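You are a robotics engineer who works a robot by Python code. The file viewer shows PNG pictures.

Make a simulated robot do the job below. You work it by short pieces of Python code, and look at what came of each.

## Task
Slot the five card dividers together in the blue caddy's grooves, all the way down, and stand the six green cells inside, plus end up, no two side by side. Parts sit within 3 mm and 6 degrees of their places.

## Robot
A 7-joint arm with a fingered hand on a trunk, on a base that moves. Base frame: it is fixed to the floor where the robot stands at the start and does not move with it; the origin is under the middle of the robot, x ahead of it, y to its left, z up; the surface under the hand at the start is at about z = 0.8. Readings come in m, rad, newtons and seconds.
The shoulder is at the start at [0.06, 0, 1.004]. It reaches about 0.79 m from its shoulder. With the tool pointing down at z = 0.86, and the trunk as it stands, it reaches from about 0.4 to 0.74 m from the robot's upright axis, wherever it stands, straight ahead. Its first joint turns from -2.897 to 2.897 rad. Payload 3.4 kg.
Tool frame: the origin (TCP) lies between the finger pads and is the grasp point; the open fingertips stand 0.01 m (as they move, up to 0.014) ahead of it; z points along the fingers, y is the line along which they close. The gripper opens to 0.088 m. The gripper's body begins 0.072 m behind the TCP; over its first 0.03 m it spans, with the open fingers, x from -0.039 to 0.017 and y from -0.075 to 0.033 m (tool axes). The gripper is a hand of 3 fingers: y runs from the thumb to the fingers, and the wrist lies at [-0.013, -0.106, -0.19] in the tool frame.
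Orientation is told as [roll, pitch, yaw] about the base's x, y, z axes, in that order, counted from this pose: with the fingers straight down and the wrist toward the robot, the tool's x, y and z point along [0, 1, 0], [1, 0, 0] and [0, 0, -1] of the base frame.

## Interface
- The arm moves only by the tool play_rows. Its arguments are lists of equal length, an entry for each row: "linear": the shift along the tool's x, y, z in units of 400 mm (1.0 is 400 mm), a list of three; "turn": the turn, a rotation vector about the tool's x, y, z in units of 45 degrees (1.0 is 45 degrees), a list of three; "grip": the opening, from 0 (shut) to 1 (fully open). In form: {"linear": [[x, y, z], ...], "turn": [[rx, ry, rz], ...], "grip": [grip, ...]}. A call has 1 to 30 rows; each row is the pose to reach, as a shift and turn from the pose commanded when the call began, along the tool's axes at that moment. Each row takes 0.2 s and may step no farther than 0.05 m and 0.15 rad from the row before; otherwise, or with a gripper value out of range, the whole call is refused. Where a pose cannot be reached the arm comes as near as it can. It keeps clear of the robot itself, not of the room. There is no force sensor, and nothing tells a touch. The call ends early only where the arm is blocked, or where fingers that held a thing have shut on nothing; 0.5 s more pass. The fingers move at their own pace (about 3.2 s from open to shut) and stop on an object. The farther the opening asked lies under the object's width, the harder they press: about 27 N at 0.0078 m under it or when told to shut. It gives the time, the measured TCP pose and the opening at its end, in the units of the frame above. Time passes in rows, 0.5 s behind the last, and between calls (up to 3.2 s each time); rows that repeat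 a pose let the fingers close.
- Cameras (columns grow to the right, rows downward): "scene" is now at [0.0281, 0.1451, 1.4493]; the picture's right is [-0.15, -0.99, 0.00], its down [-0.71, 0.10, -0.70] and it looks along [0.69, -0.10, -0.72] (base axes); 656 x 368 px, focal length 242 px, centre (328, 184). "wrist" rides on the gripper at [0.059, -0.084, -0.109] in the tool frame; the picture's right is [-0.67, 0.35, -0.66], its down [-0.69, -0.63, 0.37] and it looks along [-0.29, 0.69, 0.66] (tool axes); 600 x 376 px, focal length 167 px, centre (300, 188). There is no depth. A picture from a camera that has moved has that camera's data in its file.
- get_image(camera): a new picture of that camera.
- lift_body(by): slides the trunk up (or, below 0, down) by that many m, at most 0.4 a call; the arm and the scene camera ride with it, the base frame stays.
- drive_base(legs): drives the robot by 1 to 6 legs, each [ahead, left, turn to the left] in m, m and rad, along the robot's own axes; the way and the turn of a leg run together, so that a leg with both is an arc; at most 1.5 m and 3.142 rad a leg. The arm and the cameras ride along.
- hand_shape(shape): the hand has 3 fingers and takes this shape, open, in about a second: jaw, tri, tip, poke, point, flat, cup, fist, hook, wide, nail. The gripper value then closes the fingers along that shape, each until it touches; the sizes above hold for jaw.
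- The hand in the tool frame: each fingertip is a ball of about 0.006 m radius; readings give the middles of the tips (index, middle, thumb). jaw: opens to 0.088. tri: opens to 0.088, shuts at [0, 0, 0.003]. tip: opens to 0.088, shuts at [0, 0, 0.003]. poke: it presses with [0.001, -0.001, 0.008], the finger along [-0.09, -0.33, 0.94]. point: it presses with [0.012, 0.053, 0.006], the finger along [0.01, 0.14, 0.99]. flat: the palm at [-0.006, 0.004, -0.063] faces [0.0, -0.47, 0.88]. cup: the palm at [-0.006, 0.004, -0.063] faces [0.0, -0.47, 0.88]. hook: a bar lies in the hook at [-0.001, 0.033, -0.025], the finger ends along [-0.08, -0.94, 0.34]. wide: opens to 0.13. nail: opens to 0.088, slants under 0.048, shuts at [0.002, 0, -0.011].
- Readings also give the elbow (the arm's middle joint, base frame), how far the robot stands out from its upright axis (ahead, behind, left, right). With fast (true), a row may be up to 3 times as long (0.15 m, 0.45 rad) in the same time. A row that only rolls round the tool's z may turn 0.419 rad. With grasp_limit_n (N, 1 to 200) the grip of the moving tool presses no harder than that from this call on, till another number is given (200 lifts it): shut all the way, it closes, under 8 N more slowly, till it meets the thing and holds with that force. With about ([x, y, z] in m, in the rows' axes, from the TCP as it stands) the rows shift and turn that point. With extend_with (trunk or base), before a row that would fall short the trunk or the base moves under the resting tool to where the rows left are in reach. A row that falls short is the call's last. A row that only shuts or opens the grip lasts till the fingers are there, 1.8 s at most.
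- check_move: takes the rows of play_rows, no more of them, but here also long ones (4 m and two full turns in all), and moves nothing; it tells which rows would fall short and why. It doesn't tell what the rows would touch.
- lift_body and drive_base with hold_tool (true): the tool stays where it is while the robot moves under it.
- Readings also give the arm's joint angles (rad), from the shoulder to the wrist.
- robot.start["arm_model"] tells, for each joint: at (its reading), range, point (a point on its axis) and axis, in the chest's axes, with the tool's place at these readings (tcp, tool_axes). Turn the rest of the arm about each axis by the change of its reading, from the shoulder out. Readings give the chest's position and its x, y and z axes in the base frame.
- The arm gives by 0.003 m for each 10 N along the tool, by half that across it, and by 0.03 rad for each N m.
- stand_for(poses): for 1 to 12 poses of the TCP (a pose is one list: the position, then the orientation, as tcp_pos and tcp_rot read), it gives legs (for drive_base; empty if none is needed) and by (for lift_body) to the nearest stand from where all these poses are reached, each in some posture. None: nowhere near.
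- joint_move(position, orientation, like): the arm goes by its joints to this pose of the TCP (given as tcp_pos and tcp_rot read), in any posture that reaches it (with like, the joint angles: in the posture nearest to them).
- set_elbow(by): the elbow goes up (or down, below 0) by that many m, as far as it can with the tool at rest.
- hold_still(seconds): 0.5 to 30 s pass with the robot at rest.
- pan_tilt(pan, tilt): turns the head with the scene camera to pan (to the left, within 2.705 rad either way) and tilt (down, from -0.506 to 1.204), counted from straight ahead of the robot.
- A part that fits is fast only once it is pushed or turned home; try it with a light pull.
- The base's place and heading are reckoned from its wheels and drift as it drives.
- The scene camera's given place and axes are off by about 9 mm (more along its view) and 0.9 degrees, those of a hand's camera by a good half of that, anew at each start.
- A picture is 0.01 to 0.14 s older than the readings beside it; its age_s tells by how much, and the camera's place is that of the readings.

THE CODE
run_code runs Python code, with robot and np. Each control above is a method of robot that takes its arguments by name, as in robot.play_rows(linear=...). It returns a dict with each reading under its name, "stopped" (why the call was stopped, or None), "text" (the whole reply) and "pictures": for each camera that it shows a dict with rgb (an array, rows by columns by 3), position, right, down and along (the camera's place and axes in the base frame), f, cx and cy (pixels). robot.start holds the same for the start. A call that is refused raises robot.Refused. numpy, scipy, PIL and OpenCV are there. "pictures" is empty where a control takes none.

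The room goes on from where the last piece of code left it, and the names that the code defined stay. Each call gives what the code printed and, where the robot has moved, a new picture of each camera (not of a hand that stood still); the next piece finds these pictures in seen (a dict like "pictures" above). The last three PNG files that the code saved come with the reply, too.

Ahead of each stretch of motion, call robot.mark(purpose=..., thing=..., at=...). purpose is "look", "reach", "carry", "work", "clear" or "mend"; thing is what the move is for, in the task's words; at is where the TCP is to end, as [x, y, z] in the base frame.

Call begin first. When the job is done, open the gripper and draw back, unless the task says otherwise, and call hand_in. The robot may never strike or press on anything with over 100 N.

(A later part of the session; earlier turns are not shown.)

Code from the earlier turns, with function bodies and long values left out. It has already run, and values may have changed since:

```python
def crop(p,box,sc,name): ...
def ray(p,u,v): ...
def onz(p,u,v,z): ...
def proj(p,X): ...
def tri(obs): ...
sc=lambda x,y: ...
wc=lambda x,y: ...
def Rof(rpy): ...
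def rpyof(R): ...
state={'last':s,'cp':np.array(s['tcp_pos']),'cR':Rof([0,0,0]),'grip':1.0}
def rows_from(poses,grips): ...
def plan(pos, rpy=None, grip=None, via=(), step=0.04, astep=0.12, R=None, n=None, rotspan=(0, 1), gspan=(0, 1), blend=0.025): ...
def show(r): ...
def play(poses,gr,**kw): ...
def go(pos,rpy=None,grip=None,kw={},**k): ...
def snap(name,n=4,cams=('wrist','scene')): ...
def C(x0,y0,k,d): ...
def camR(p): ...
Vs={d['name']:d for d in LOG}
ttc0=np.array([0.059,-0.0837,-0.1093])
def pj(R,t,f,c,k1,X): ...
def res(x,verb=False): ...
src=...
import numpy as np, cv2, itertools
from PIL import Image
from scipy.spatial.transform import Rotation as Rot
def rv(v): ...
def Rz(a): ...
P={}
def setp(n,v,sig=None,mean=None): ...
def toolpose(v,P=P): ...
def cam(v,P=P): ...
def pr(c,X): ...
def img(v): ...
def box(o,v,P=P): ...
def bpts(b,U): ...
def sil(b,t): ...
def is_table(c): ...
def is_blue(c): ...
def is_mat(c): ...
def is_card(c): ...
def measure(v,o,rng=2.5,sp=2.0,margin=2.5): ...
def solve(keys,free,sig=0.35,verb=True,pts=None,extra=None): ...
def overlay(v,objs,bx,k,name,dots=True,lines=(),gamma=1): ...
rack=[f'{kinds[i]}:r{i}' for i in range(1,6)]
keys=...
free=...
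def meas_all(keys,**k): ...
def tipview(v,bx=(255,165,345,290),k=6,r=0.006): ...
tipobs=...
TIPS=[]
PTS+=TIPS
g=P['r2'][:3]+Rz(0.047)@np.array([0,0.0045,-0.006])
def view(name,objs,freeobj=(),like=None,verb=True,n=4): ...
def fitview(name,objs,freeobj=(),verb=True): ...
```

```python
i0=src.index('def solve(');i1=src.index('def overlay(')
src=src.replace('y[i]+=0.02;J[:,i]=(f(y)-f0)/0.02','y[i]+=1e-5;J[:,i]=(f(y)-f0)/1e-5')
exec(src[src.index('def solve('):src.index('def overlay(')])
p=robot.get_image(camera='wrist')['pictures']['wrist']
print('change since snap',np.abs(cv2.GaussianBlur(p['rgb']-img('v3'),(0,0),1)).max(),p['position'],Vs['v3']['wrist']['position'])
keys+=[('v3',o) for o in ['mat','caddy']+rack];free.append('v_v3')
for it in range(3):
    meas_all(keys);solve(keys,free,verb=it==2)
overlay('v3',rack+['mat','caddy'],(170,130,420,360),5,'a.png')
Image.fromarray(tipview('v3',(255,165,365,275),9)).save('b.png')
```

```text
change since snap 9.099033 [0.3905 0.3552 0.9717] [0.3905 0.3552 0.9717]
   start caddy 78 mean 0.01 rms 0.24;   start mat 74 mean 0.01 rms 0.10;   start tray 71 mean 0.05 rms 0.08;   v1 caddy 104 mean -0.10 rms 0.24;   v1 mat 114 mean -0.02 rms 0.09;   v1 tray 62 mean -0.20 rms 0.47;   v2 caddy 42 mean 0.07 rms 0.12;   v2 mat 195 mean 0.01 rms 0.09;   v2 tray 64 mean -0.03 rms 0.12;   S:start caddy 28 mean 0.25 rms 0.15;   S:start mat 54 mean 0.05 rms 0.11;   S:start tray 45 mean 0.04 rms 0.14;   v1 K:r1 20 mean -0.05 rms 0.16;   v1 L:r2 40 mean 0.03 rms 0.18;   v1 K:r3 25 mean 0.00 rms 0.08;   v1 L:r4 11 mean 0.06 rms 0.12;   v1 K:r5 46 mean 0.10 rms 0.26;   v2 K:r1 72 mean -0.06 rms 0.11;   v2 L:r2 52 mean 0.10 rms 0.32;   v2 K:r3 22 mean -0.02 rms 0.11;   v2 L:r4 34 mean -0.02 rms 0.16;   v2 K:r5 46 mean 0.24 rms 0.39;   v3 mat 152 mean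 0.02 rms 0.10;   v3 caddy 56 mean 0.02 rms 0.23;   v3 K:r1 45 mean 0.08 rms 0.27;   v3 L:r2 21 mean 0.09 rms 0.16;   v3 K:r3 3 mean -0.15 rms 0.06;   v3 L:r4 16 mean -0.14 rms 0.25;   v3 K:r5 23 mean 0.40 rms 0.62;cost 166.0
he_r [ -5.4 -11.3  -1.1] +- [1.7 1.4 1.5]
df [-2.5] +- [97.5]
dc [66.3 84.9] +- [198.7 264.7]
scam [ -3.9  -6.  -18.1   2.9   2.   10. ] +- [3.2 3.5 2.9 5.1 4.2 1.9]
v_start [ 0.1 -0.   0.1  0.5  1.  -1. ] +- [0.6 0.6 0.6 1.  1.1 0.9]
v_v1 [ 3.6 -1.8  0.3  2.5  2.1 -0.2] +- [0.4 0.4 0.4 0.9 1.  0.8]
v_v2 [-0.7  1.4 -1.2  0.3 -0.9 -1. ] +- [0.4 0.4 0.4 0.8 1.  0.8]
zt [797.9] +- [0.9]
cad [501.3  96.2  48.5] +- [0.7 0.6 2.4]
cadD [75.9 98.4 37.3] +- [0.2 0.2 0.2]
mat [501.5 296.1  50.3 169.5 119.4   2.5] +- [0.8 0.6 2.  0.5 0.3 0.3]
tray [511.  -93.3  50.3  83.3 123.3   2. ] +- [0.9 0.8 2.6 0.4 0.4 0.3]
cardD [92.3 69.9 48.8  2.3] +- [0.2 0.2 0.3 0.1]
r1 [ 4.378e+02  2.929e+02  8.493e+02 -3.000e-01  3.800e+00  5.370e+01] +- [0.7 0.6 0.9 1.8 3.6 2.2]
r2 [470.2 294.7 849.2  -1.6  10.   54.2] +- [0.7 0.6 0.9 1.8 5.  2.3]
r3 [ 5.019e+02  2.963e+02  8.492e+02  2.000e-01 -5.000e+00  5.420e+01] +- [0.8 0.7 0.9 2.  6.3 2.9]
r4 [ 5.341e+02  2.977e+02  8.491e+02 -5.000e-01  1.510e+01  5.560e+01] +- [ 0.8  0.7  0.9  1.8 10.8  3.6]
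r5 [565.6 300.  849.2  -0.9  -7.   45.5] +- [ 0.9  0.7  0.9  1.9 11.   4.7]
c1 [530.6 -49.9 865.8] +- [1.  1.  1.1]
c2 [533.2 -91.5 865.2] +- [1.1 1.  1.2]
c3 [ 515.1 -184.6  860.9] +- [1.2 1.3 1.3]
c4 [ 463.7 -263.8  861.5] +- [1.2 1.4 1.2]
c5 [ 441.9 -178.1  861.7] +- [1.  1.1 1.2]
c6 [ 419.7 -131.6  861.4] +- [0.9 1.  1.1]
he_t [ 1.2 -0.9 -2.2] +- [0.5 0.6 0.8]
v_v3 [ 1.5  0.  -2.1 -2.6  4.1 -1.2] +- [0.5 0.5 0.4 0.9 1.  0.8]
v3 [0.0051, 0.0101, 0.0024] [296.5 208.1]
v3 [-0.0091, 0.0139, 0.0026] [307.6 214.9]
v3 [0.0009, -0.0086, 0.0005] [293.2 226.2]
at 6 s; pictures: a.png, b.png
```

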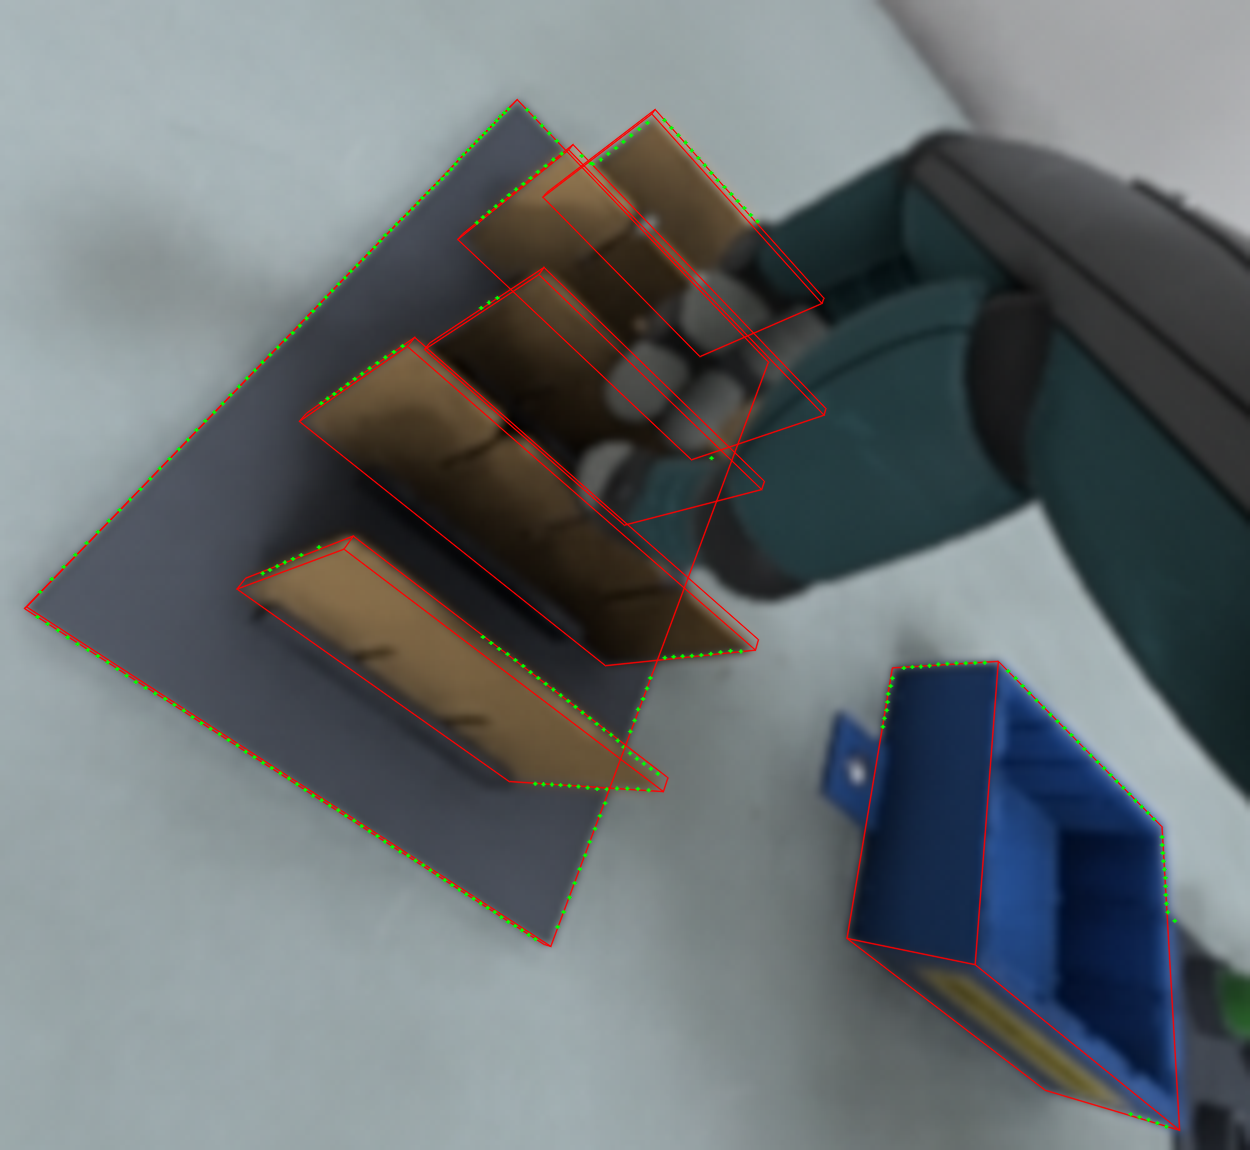

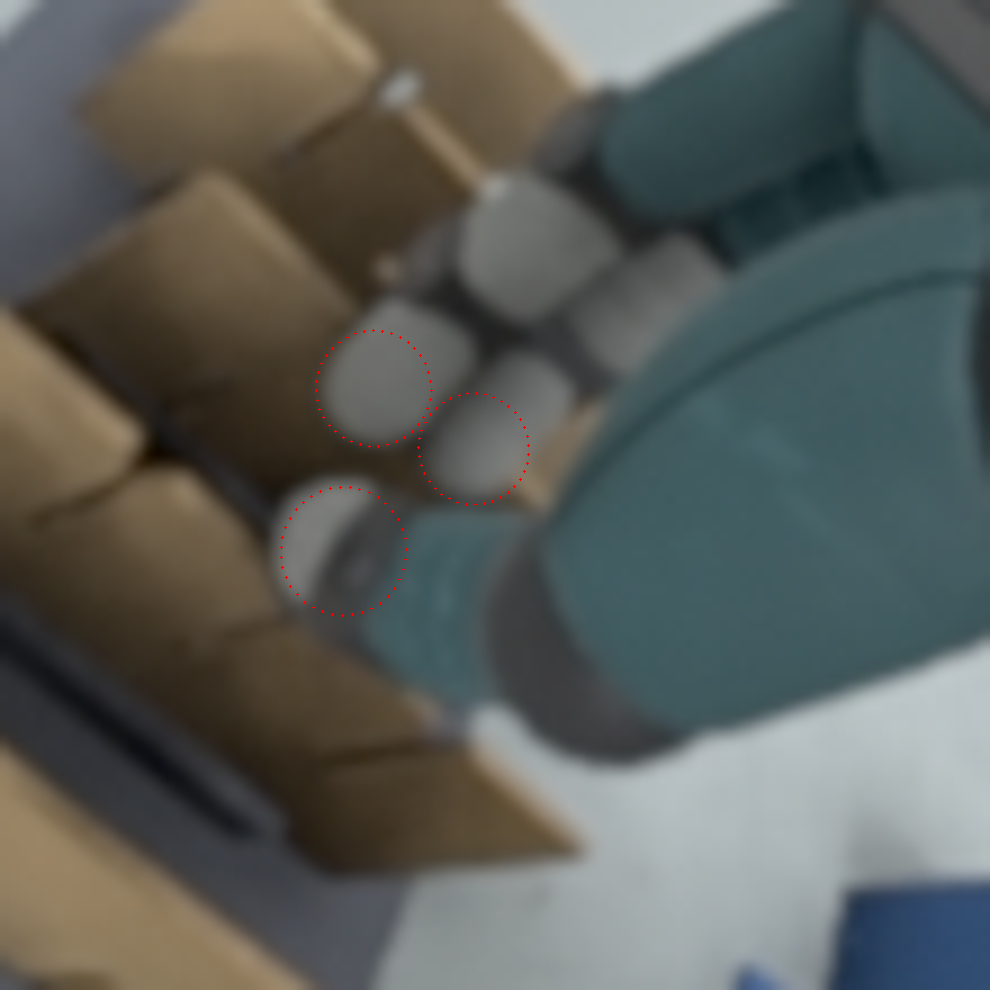

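```python
src=src.replace("if r: r[0]=np.sign(r[0])*np.sqrt(np.log1p(r[0]**2))","""if r:
            if Wt[0] is None: Wt[0]=1/np.sqrt(1+r[0]**2)
            r[0]=r[0]*Wt[0]""").replace("    def un(x):","    Wt=[None]\n    def un(x):")
a=src.index("    so=least_squares(f,x0");b=src.index("    if verb:\n        f(so.x")
src=src[:a]+"""    x=x0.copy()
    for it in range(12):
        Wt[0]=None;f0=f(x);J=jac(x);H=J.T@J+1e-6*np.eye(len(x));dx=-np.linalg.solve(H,J.T@f0);x=x+dx
        if dx@H@dx<1e-2: break
    Q=un(x)
    for n in free: P[n]=Q[n].copy()
    sd=np.sqrt(np.diag(np.linalg.inv(H)))
"""+src[b:].replace("f(so.x,True);print('cost',round(so.cost,1))","f0=f(x,True);print('cost',round(f0@f0/2,1),'it',it)")
exec(src[src.index('def solve('):src.index('def overlay(')])
for it in range(2):
    meas_all(keys);solve(keys,free,verb=it==1)
print(toolpose('v3')[0])
```

```text
start caddy 78 mean 0.01 rms 0.25;   start mat 74 mean 0.01 rms 0.09;   start tray 71 mean 0.05 rms 0.08;   v1 caddy 104 mean -0.10 rms 0.24;   v1 mat 114 mean -0.02 rms 0.09;   v1 tray 62 mean -0.20 rms 0.47;   v2 caddy 42 mean 0.07 rms 0.12;   v2 mat 195 mean 0.01 rms 0.09;   v2 tray 64 mean -0.03 rms 0.12;   S:start caddy 28 mean 0.25 rms 0.15;   S:start mat 54 mean 0.05 rms 0.11;   S:start tray 45 mean 0.04 rms 0.14;   v1 K:r1 20 mean -0.05 rms 0.16;   v1 L:r2 40 mean 0.02 rms 0.17;   v1 K:r3 25 mean 0.01 rms 0.08;   v1 L:r4 11 mean 0.06 rms 0.12;   v1 K:r5 46 mean 0.10 rms 0.26;   v2 K:r1 72 mean -0.07 rms 0.11;   v2 L:r2 52 mean 0.11 rms 0.32;   v2 K:r3 22 mean -0.03 rms 0.11;   v2 L:r4 34 mean -0.02 rms 0.16;   v2 K:r5 46 mean 0.23 rms 0.38;   v3 mat 152 mean 0.02 rms 0.10;   v3 caddy 56 mean 0.02 rms 0.23;   v3 K:r1 43 mean 0.10 rms 0.26;   v3 L:r2 21 mean 0.09 rms 0.16;   v3 K:r3 3 mean -0.18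 rms 0.06;   v3 L:r4 16 mean -0.14 rms 0.25;   v3 K:r5 23 mean 0.38 rms 0.59;cost 120.8 it 2
he_r [ -5.4 -11.2  -1.1] +- [1.7 1.4 1.5]
df [-2.6] +- [96.9]
dc [64.1 79.3] +- [192.4 254.4]
scam [ -3.9  -6.  -18.    2.9   2.   10. ] +- [3.1 3.4 2.8 5.  4.1 1.8]
v_start [ 0.1 -0.   0.1  0.5  1.1 -1. ] +- [0.6 0.6 0.6 1.  1.1 0.9]
v_v1 [ 3.6 -1.8  0.3  2.5  2.1 -0.2] +- [0.4 0.4 0.4 0.9 1.  0.8]
v_v2 [-0.7  1.4 -1.2  0.3 -1.  -0.9] +- [0.4 0.4 0.4 0.8 1.  0.8]
zt [797.9] +- [0.9]
cad [501.3  96.2  48.5] +- [0.7 0.6 2.4]
cadD [75.9 98.4 37.3] +- [0.2 0.2 0.2]
mat [501.5 296.1  50.3 169.5 119.5   2.5] +- [0.8 0.6 2.  0.5 0.3 0.3]
tray [511.  -93.3  50.3  83.3 123.3   2. ] +- [0.9 0.8 2.5 0.4 0.4 0.3]
cardD [92.3 69.8 48.9  2.3] +- [0.2 0.2 0.3 0.1]
r1 [ 4.378e+02  2.929e+02  8.494e+02 -1.000e-01  3.900e+00  5.410e+01] +- [0.7 0.6 0.9 1.8 3.5 2.2]
r2 [470.2 294.7 849.2  -1.6   9.5  54.2] +- [0.7 0.6 0.9 1.8 4.8 2.3]
r3 [ 5.019e+02  2.963e+02  8.492e+02  1.000e-01 -5.400e+00  5.470e+01] +- [0.8 0.6 0.9 2.  6.2 2.9]
r4 [ 5.341e+02  2.977e+02  8.491e+02 -5.000e-01  1.460e+01  5.550e+01] +- [ 0.8  0.7  0.9  1.8 10.5  3.5]
r5 [565.6 299.9 849.2  -0.9  -7.   45.5] +- [ 0.9  0.7  0.9  1.9 10.6  4.4]
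c1 [530.6 -49.9 865.8] +- [1.  1.  1.1]
c2 [533.2 -91.5 865.2] +- [1.  1.  1.1]
c3 [ 515.1 -184.6  860.9] +- [1.2 1.3 1.3]
c4 [ 463.7 -263.8  861.5] +- [1.1 1.4 1.2]
c5 [ 441.9 -178.1  861.7] +- [1.  1.1 1.1]
c6 [ 419.7 -131.6  861.4] +- [0.9 1.  1.1]
he_t [ 1.2 -0.9 -2.2] +- [0.5 0.5 0.8]
v_v3 [ 1.5  0.  -2.1 -2.6  4.1 -1.3] +- [0.5 0.5 0.4 0.9 1.  0.8]
[0.47695364 0.2998076  0.8619237 ]
at 6 s; pictures: none, as the robot has not moved
```

```python
g=P['r2'][:3]+Rz(0.053)@np.array([0,0.0045,-0.006])
robot.mark(purpose='reach',thing='first long card divider',at=g.tolist())
r=go([g[0]-0.0005,g[1],0.862],[0,0,0.053],grip=0.25,n=3)
view('v4',['mat','caddy']+rack)
print(toolpose('v4')[0],g)
Image.fromarray(tipview('v4',(255,165,365,275),9)).save('b.png')
```

```text
t 7.3 stopped None pos [0.4705, 0.2987, 0.8603] rot [-0.003, 0.002, 0.052] w 0.0226 cmd [0.4694 0.2992 0.862 ] [0.    0.    0.053]
   tips [[0.005, 0.0166, 0.0031], [-0.0092, 0.0164, 0.0031], [-0.0004, -0.0176, 0.0026]] q [-0.295, 0.553, 0.55, 1.763, -1.203, 0.703, 1.546] chest [0.0005, -0.0006, 1.0066]
reading-cmd [ 0.7 -0.2 -1.  -3.1  1.8 -1. ]
   v4 mat 144 mean 0.00 rms 0.09;   v4 caddy 64 mean 0.04 rms 0.14;   v4 K:r1 41 mean 0.05 rms 0.22;   v4 L:r2 20 mean 0.08 rms 0.11;   v4 K:r3 6 mean 0.08 rms 0.24;   v4 L:r4 15 mean -0.06 rms 0.12;   v4 K:r5 20 mean 0.44 rms 0.58;cost 19.9 it 1
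v_v4 [ 0.7 -1.  -1.2 -1.7  3.   0.3] +- [0.1 0.  0.1 0.6 0.8 0.4]
[0.47018458 0.29825038 0.86075741] [0.46994259 0.29923075 0.84321063]
v4 [0.005, 0.0166, 0.0031] [298.6 203.6]
v4 [-0.0092, 0.0164, 0.0031] [308.2 213.2]
v4 [-0.0004, -0.0176, 0.0026] [288.5 236.2]
at 7 s; pictures: scene, wrist, b.png
```

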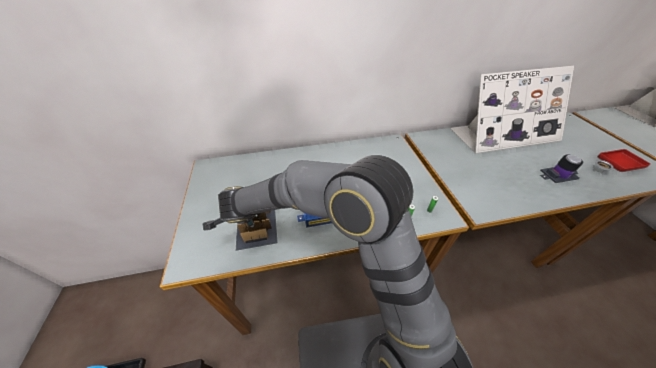

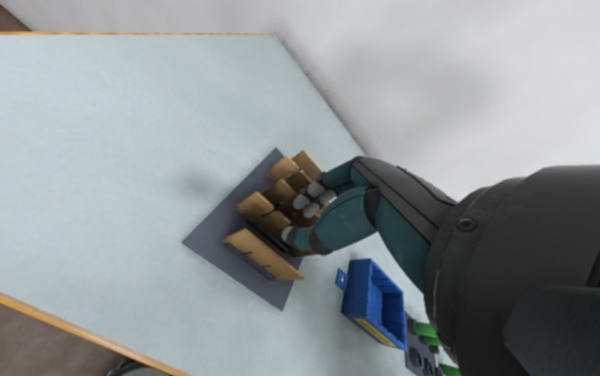

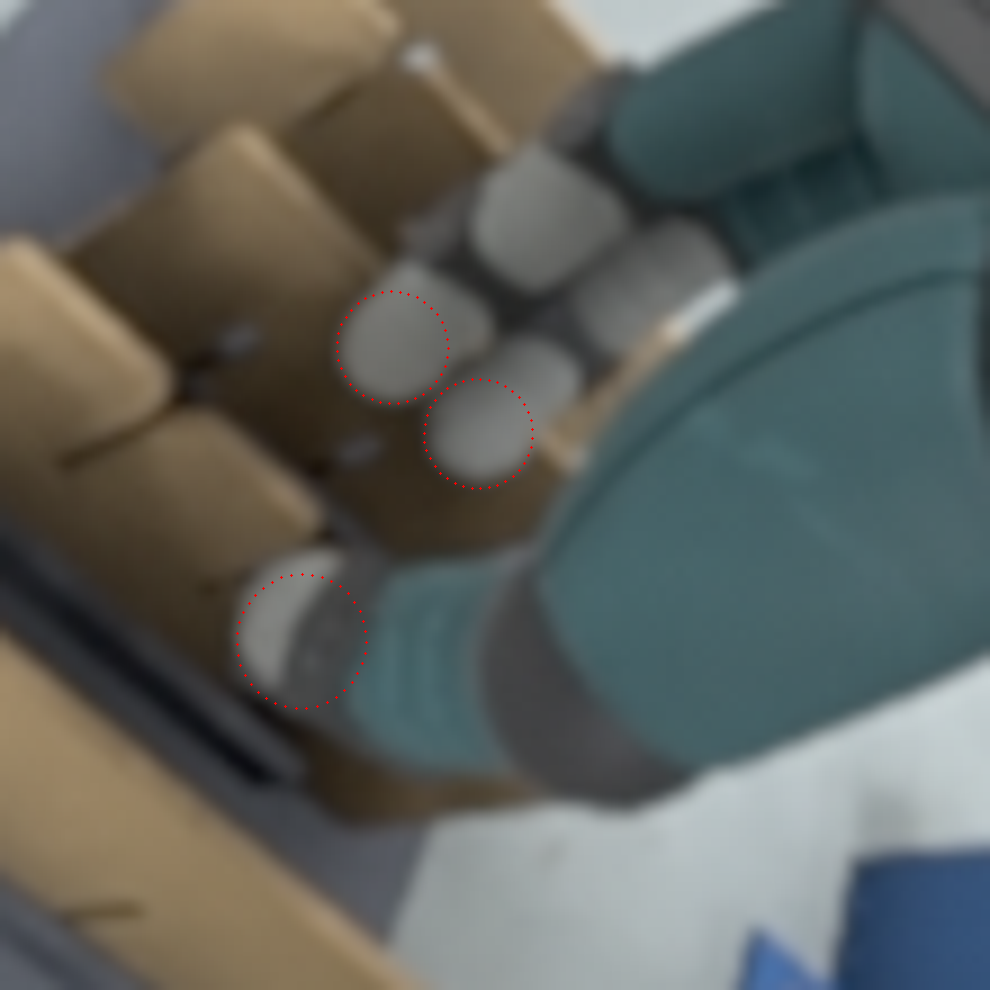

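```python
def toolplane(v,uv,x0):
    c=cam(v);pt,Rt=toolpose(v);d=Rt.T@c[0]@np.r_[(np.array(uv)-c[3])/c[2],1];o=Rt.T@(c[1]-pt);return o+d*(x0-o[0])/d[0]
for n,uv,x0 in [('idx dip',(465,280),0.006),('idx mid',(545,215),0.007),('thumb joint',(600,680),-0.002),('thumb mid',(430,665),-0.001)]:
    print(n,toolplane('v4',(255+uv[0]/9,165+uv[1]/9),x0).round(4))
r=go([g[0]-0.0002,g[1]+0.0005,0.844],grip=0.14,n=3,gspan=(0,0.7))
view('v5',['mat','caddy']+rack)
print(toolpose('v5')[0],g)
Image.fromarray(tipview('v5',(235,165,365,285),8)).save('b.png')
```

```text
idx dip [ 0.006   0.0216 -0.007 ]
idx mid [ 0.007   0.0249 -0.0184]
thumb joint [-0.002  -0.0278 -0.0373]
thumb mid [-0.001  -0.0237 -0.018 ]
t 8.4 stopped None pos [0.4712, 0.2989, 0.8521] rot [-0.005, -0.015, 0.053] w 0.0123 cmd [0.4697 0.2997 0.844 ] [0.    0.    0.053]
   tips [[0.005, 0.0041, 0.0001], [-0.009, 0.0091, -0.0007], [0.0008, -0.005, 0.0003]] q [-0.323, 0.574, 0.518, 1.768, -1.26, 0.688, 1.604] chest [-0.0024, 0.0005, 1.0072]
reading-cmd [  0.1  -0.6   7.4  -4.2 -15.2  -0. ]
   v5 mat 149 mean 0.01 rms 0.10;   v5 caddy 63 mean 0.05 rms 0.12;   v5 K:r1 42 mean 0.06 rms 0.26;   v5 L:r2 19 mean -0.08 rms 0.79;   v5 K:r3 4 mean 0.62 rms 0.11;   v5 L:r4 15 mean -0.05 rms 0.17;   v5 K:r5 20 mean 0.48 rms 0.63;cost 31.6 it 1
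v_v5 [  1.1  -0.9   7.7  -1.9 -14.4   3. ] +- [0.  0.  0.1 0.6 0.8 0.4]
[0.47087568 0.29882107 0.85167844] [0.46994259 0.29923075 0.84321063]
v5 [0.005, 0.0041, 0.0001] [295.8 212.2]
v5 [-0.009, 0.0091, -0.0007] [308.3 217.7]
v5 [0.0008, -0.005, 0.0003] [295. 223.]
at 8 s; pictures: scene, wrist, b.png
```

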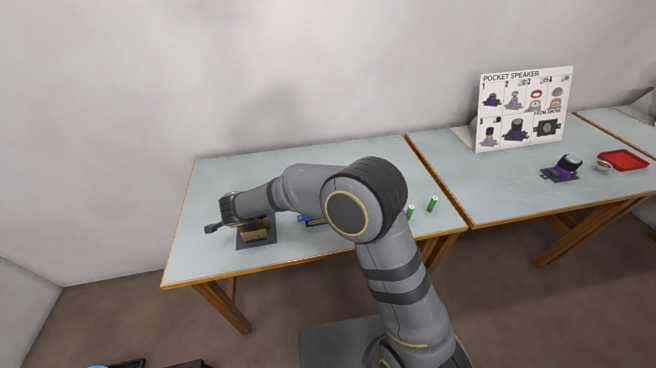

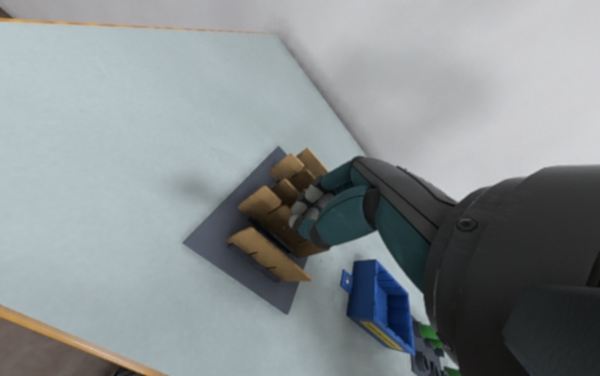

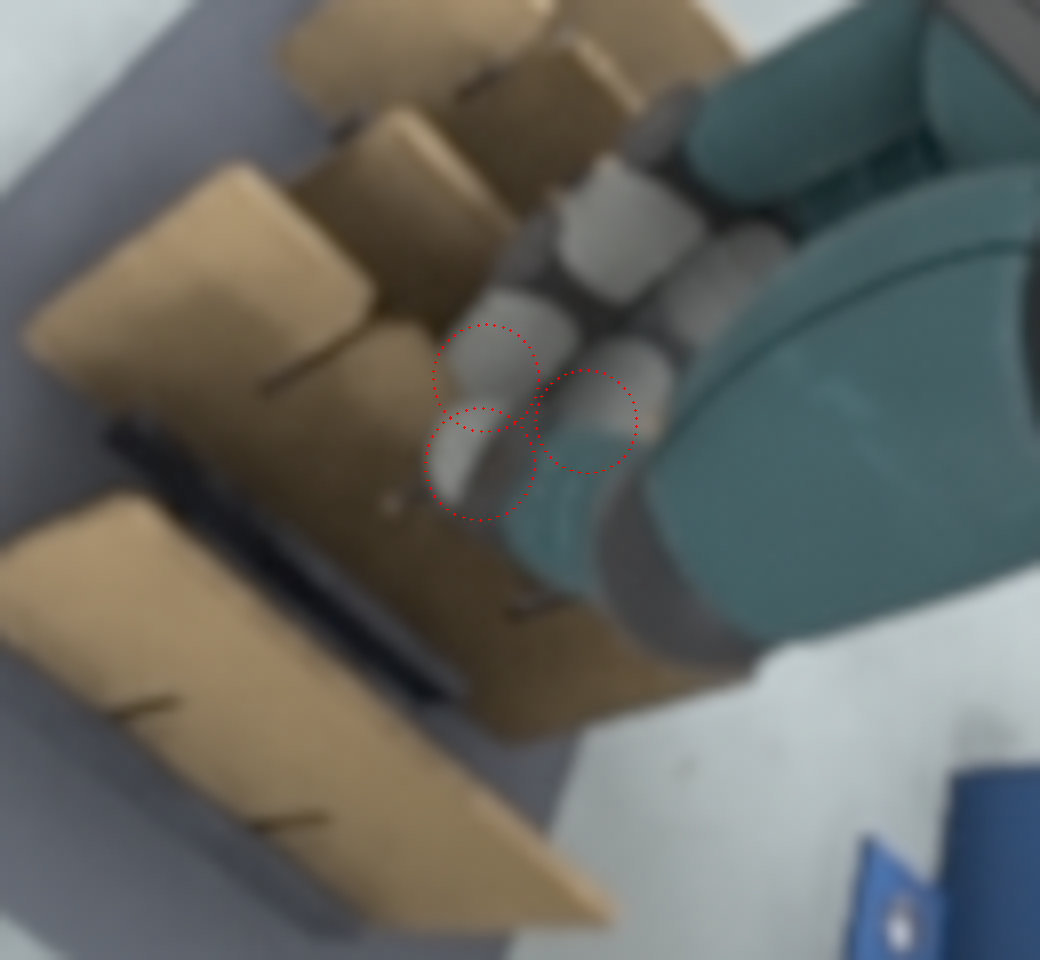

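```python
robot.mark(purpose='mend',thing='first long card divider',at=[g[0],g[1],0.863])
r=go([g[0]-0.0002,g[1]+0.0005,0.863],grip=0.25,n=4,gspan=(0.4,1))
print(r['text'])
view('v6',['mat','caddy']+rack)
print(toolpose('v6')[0],g)
overlay('v6',rack+['mat','caddy'],(170,130,420,360),5,'a.png')
```

```text
t 9.8 stopped None pos [0.4705, 0.2983, 0.8605] rot [-0.007, 0.002, 0.053] w 0.0199 cmd [0.4697 0.2997 0.863 ] [0.    0.    0.053]
   tips [[0.0048, 0.0155, 0.0028], [-0.009, 0.0156, 0.0032], [0.0006, -0.0161, 0.0024]] q [-0.3, 0.552, 0.543, 1.763, -1.197, 0.702, 1.543] chest [-0.0008, 0.0, 1.0072]
time_s: 9.8
tcp_pos: [0.4705, 0.2983, 0.8605]
tcp_rot: [-0.007, 0.002, 0.053]
width: 0.0199
shape: jaw
fingertips: [[0.0048, 0.0155, 0.0028], [-0.009, 0.0156, 0.0032], [0.0006, -0.0161, 0.0024]]
joint angles: [-0.3, 0.552, 0.543, 1.763, -1.197, 0.702, 1.543]
elbow: [0.2067, 0.0643, 1.2106]
joints allow a turn about the tool's z of: [1.571, -2.443]
trunk travel left (down, up): [-0.477, 0.113]
robot x, y, heading: [0.0003, -0.0003, -0.003]
stands out: [0.519, 0.245, 0.371, 0.237]
chest position: [-0.0008, 0.0, 1.0072]
chest axes: [[1.0, 0.0, 0.0001], [0.0, 1.0, -0.0005], [-0.0001, 0.0005, 1.0]]
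head pan, tilt: [-0.147, 0.799]
reading-cmd [ 0.7 -0.7 -1.9 -7.1  1.6  0. ]
   v6 mat 146 mean 0.02 rms 0.09;   v6 caddy 54 mean 0.01 rms 0.15;   v6 K:r1 41 mean 0.07 rms 0.19;   v6 L:r2 16 mean 0.02 rms 0.69;   v6 K:r3 4 mean 0.42 rms 0.19;   v6 L:r4 15 mean -0.10 rms 0.11;   v6 K:r5 20 mean 0.46 rms 0.57;cost 25.1 it 2
v_v6 [ 0.2 -1.2 -1.7 -2.6  3.   0.4] +- [0.1 0.1 0.1 0.6 0.8 0.4]
[0.46996082 0.29850533 0.86131691] [0.46994259 0.29923075 0.84321063]
at 10 s; pictures: scene, wrist, a.png
```

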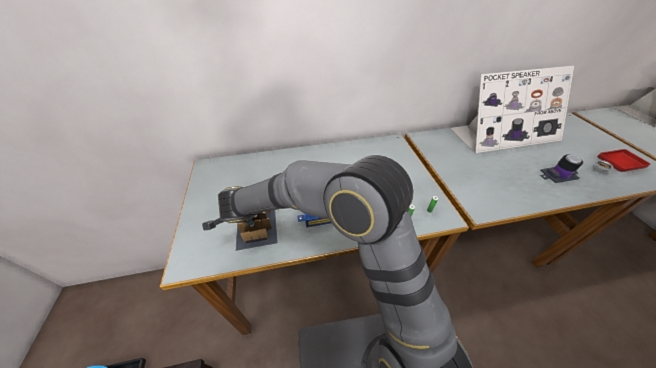

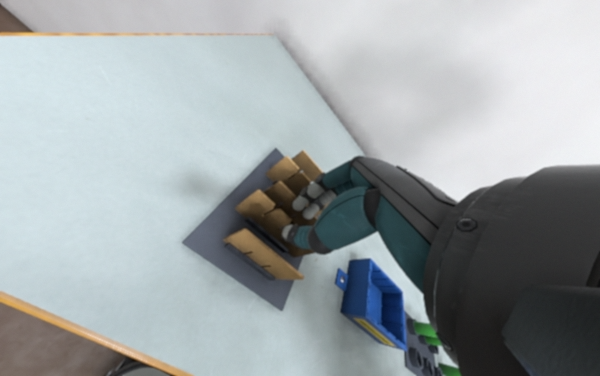

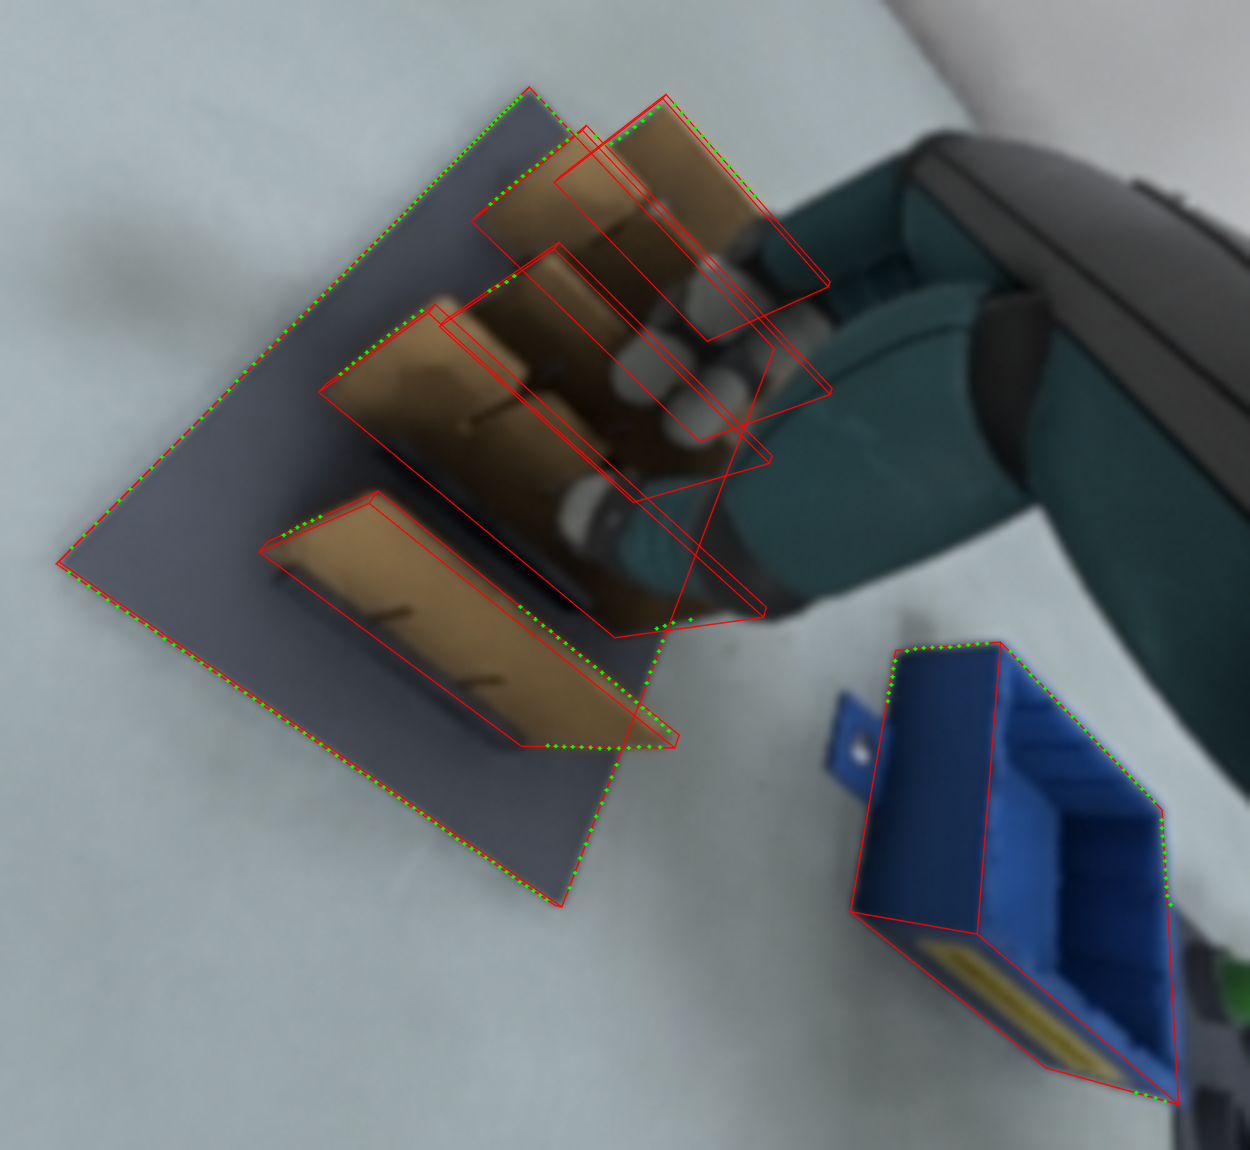

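```python
robot.mark(purpose='reach',thing='first long card divider',at=g.tolist())
r=go([g[0],g[1]+0.0008,0.8445],n=3)
def hold(gr,n=1,**kw): return play([(state['cp'],state['cR'])]*n,[gr]*n,**kw)
if abs(r['tcp_pos'][2]-0.843)<0.003:
    r=hold(0.0,2)
view('v7',['mat','caddy','K:r1','K:r3','L:r4','K:r5'])
print(toolpose('v7')[0],g)
overlay('v7',rack+['mat'],(180,130,380,330),6,'a.png',gamma=0.7)
```

```text
t 11.0 stopped None pos [0.4725, 0.2986, 0.8524] rot [-0.003, -0.023, 0.055] w 0.0237 cmd [0.4699 0.3    0.8445] [0.    0.    0.053]
   tips [[0.0048, 0.0175, 0.0034], [-0.0096, 0.0154, 0.0019], [0.0003, -0.017, 0.0027]] q [-0.33, 0.571, 0.508, 1.772, -1.262, 0.681, 1.613] chest [-0.0014, 0.0015, 1.0072]
reading-cmd [  1.   -0.7   7.   -1.8 -23.1   2. ]
   v7 mat 150 mean 0.02 rms 0.12;   v7 caddy 62 mean 0.00 rms 0.22;   v7 K:r1 39 mean 0.10 rms 0.29;   v7 K:r3 5 mean -0.24 rms 0.20;   v7 L:r4 15 mean -0.06 rms 0.22;   v7 K:r5 20 mean 0.42 rms 0.61;cost 26.2 it 1
v_v7 [  1.9  -1.3   7.3  -0.4 -19.5   1.9] +- [0.  0.  0.1 0.6 0.8 0.4]
[0.47186441 0.29872589 0.85179655] [0.46994259 0.29923075 0.84321063]
at 11 s; pictures: scene, wrist, a.png
```

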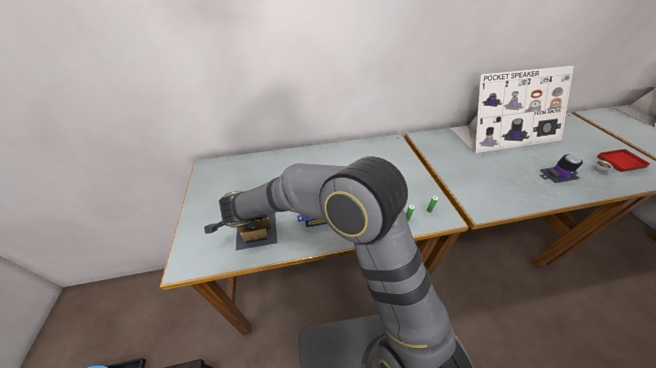

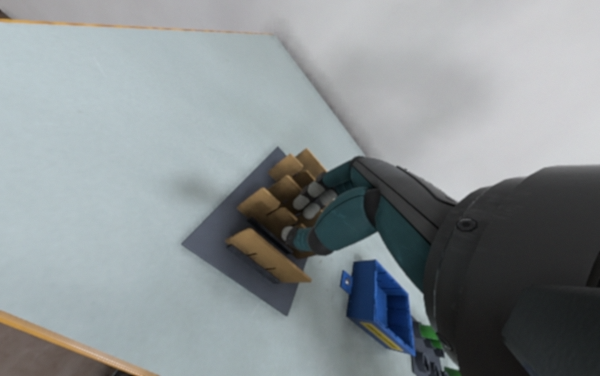

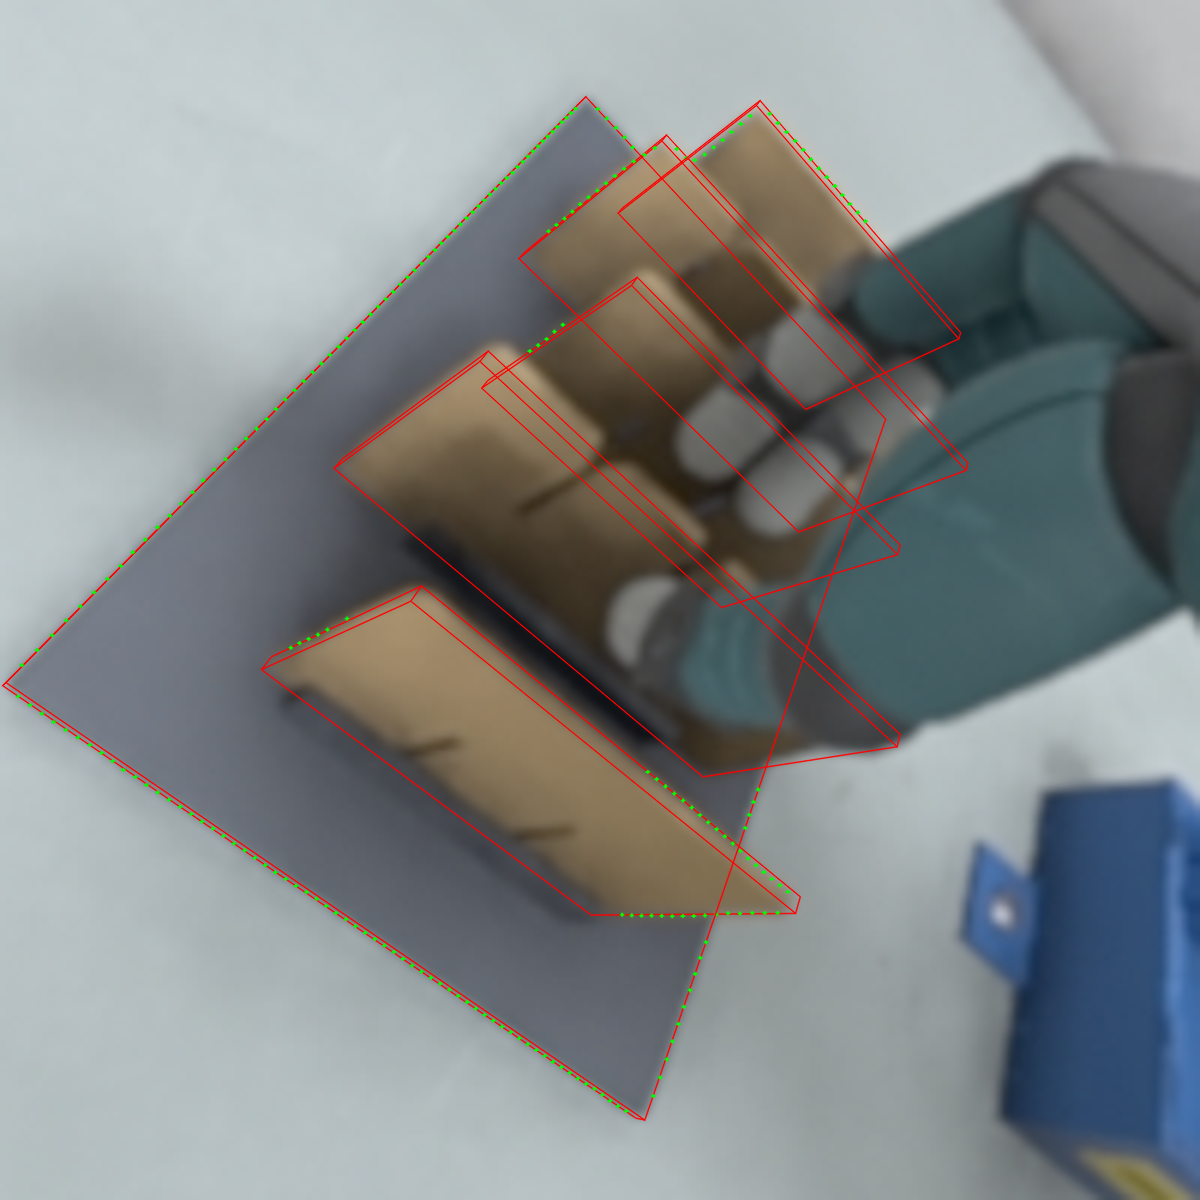

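```python
print(state['last']['text'])
def gcrop(v,bx,k,gam=0.6):
    return np.array(Image.fromarray((255*(np.clip(img(v),0,255)/255)**gam).astype(np.uint8)).crop(bx).resize(((bx[2]-bx[0])*k,(bx[3]-bx[1])*k),Image.LANCZOS))
def stip(v,half=30,k=8,off=(0,0)):
    pt,Rt=toolpose(v);c=cam('S:'+v);u=(pr(c,pt)+off).round().astype(int);bx=(u[0]-half,u[1]-half,u[0]+half,u[1]+half)
    im=gcrop('S:'+v,bx,k)
    for t in Vs[v]['r']['fingertips']:
        q=(pr(c,pt+Rt@np.array(t))-bx[:2])*k;cv2.circle(im,tuple(int(z) for z in q.round()),2,(255,0,0),-1)
    return im
Image.fromarray(stip('start',45,12,(15,-5))).save('a.png')
Image.fromarray(np.vstack([np.hstack([stip(v) for v in ['v1','v2','v3']]),np.hstack([stip(v) for v in ['v4','v5','v7']])])).save('b.png')
bx=(260,170,340,255)
Image.fromarray(np.vstack([np.hstack([gcrop(v,bx,7) for v in ['v2','v3','v4']]),np.hstack([gcrop(v,bx,7) for v in ['v5','v6','v7']])])).save('c.png')
```

```text
time_s: 11.0
tcp_pos: [0.4725, 0.2986, 0.8524]
tcp_rot: [-0.003, -0.023, 0.055]
width: 0.0237
shape: jaw
fingertips: [[0.0048, 0.0175, 0.0034], [-0.0096, 0.0154, 0.0019], [0.0003, -0.017, 0.0027]]
joint angles: [-0.33, 0.571, 0.508, 1.772, -1.262, 0.681, 1.613]
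elbow: [0.2156, 0.0655, 1.2084]
joints allow a turn about the tool's z of: [1.571, -2.443]
trunk travel left (down, up): [-0.477, 0.113]
robot x, y, heading: [0.0003, -0.0003, -0.003]
stands out: [0.521, 0.245, 0.371, 0.236]
chest position: [-0.0014, 0.0015, 1.0072]
chest axes: [[1.0, 0.0, 0.0011], [0.0, 1.0, 0.0001], [-0.0011, -0.0001, 1.0]]
head pan, tilt: [-0.147, 0.799]
at 11 s; pictures: a.png, b.png, c.png
```

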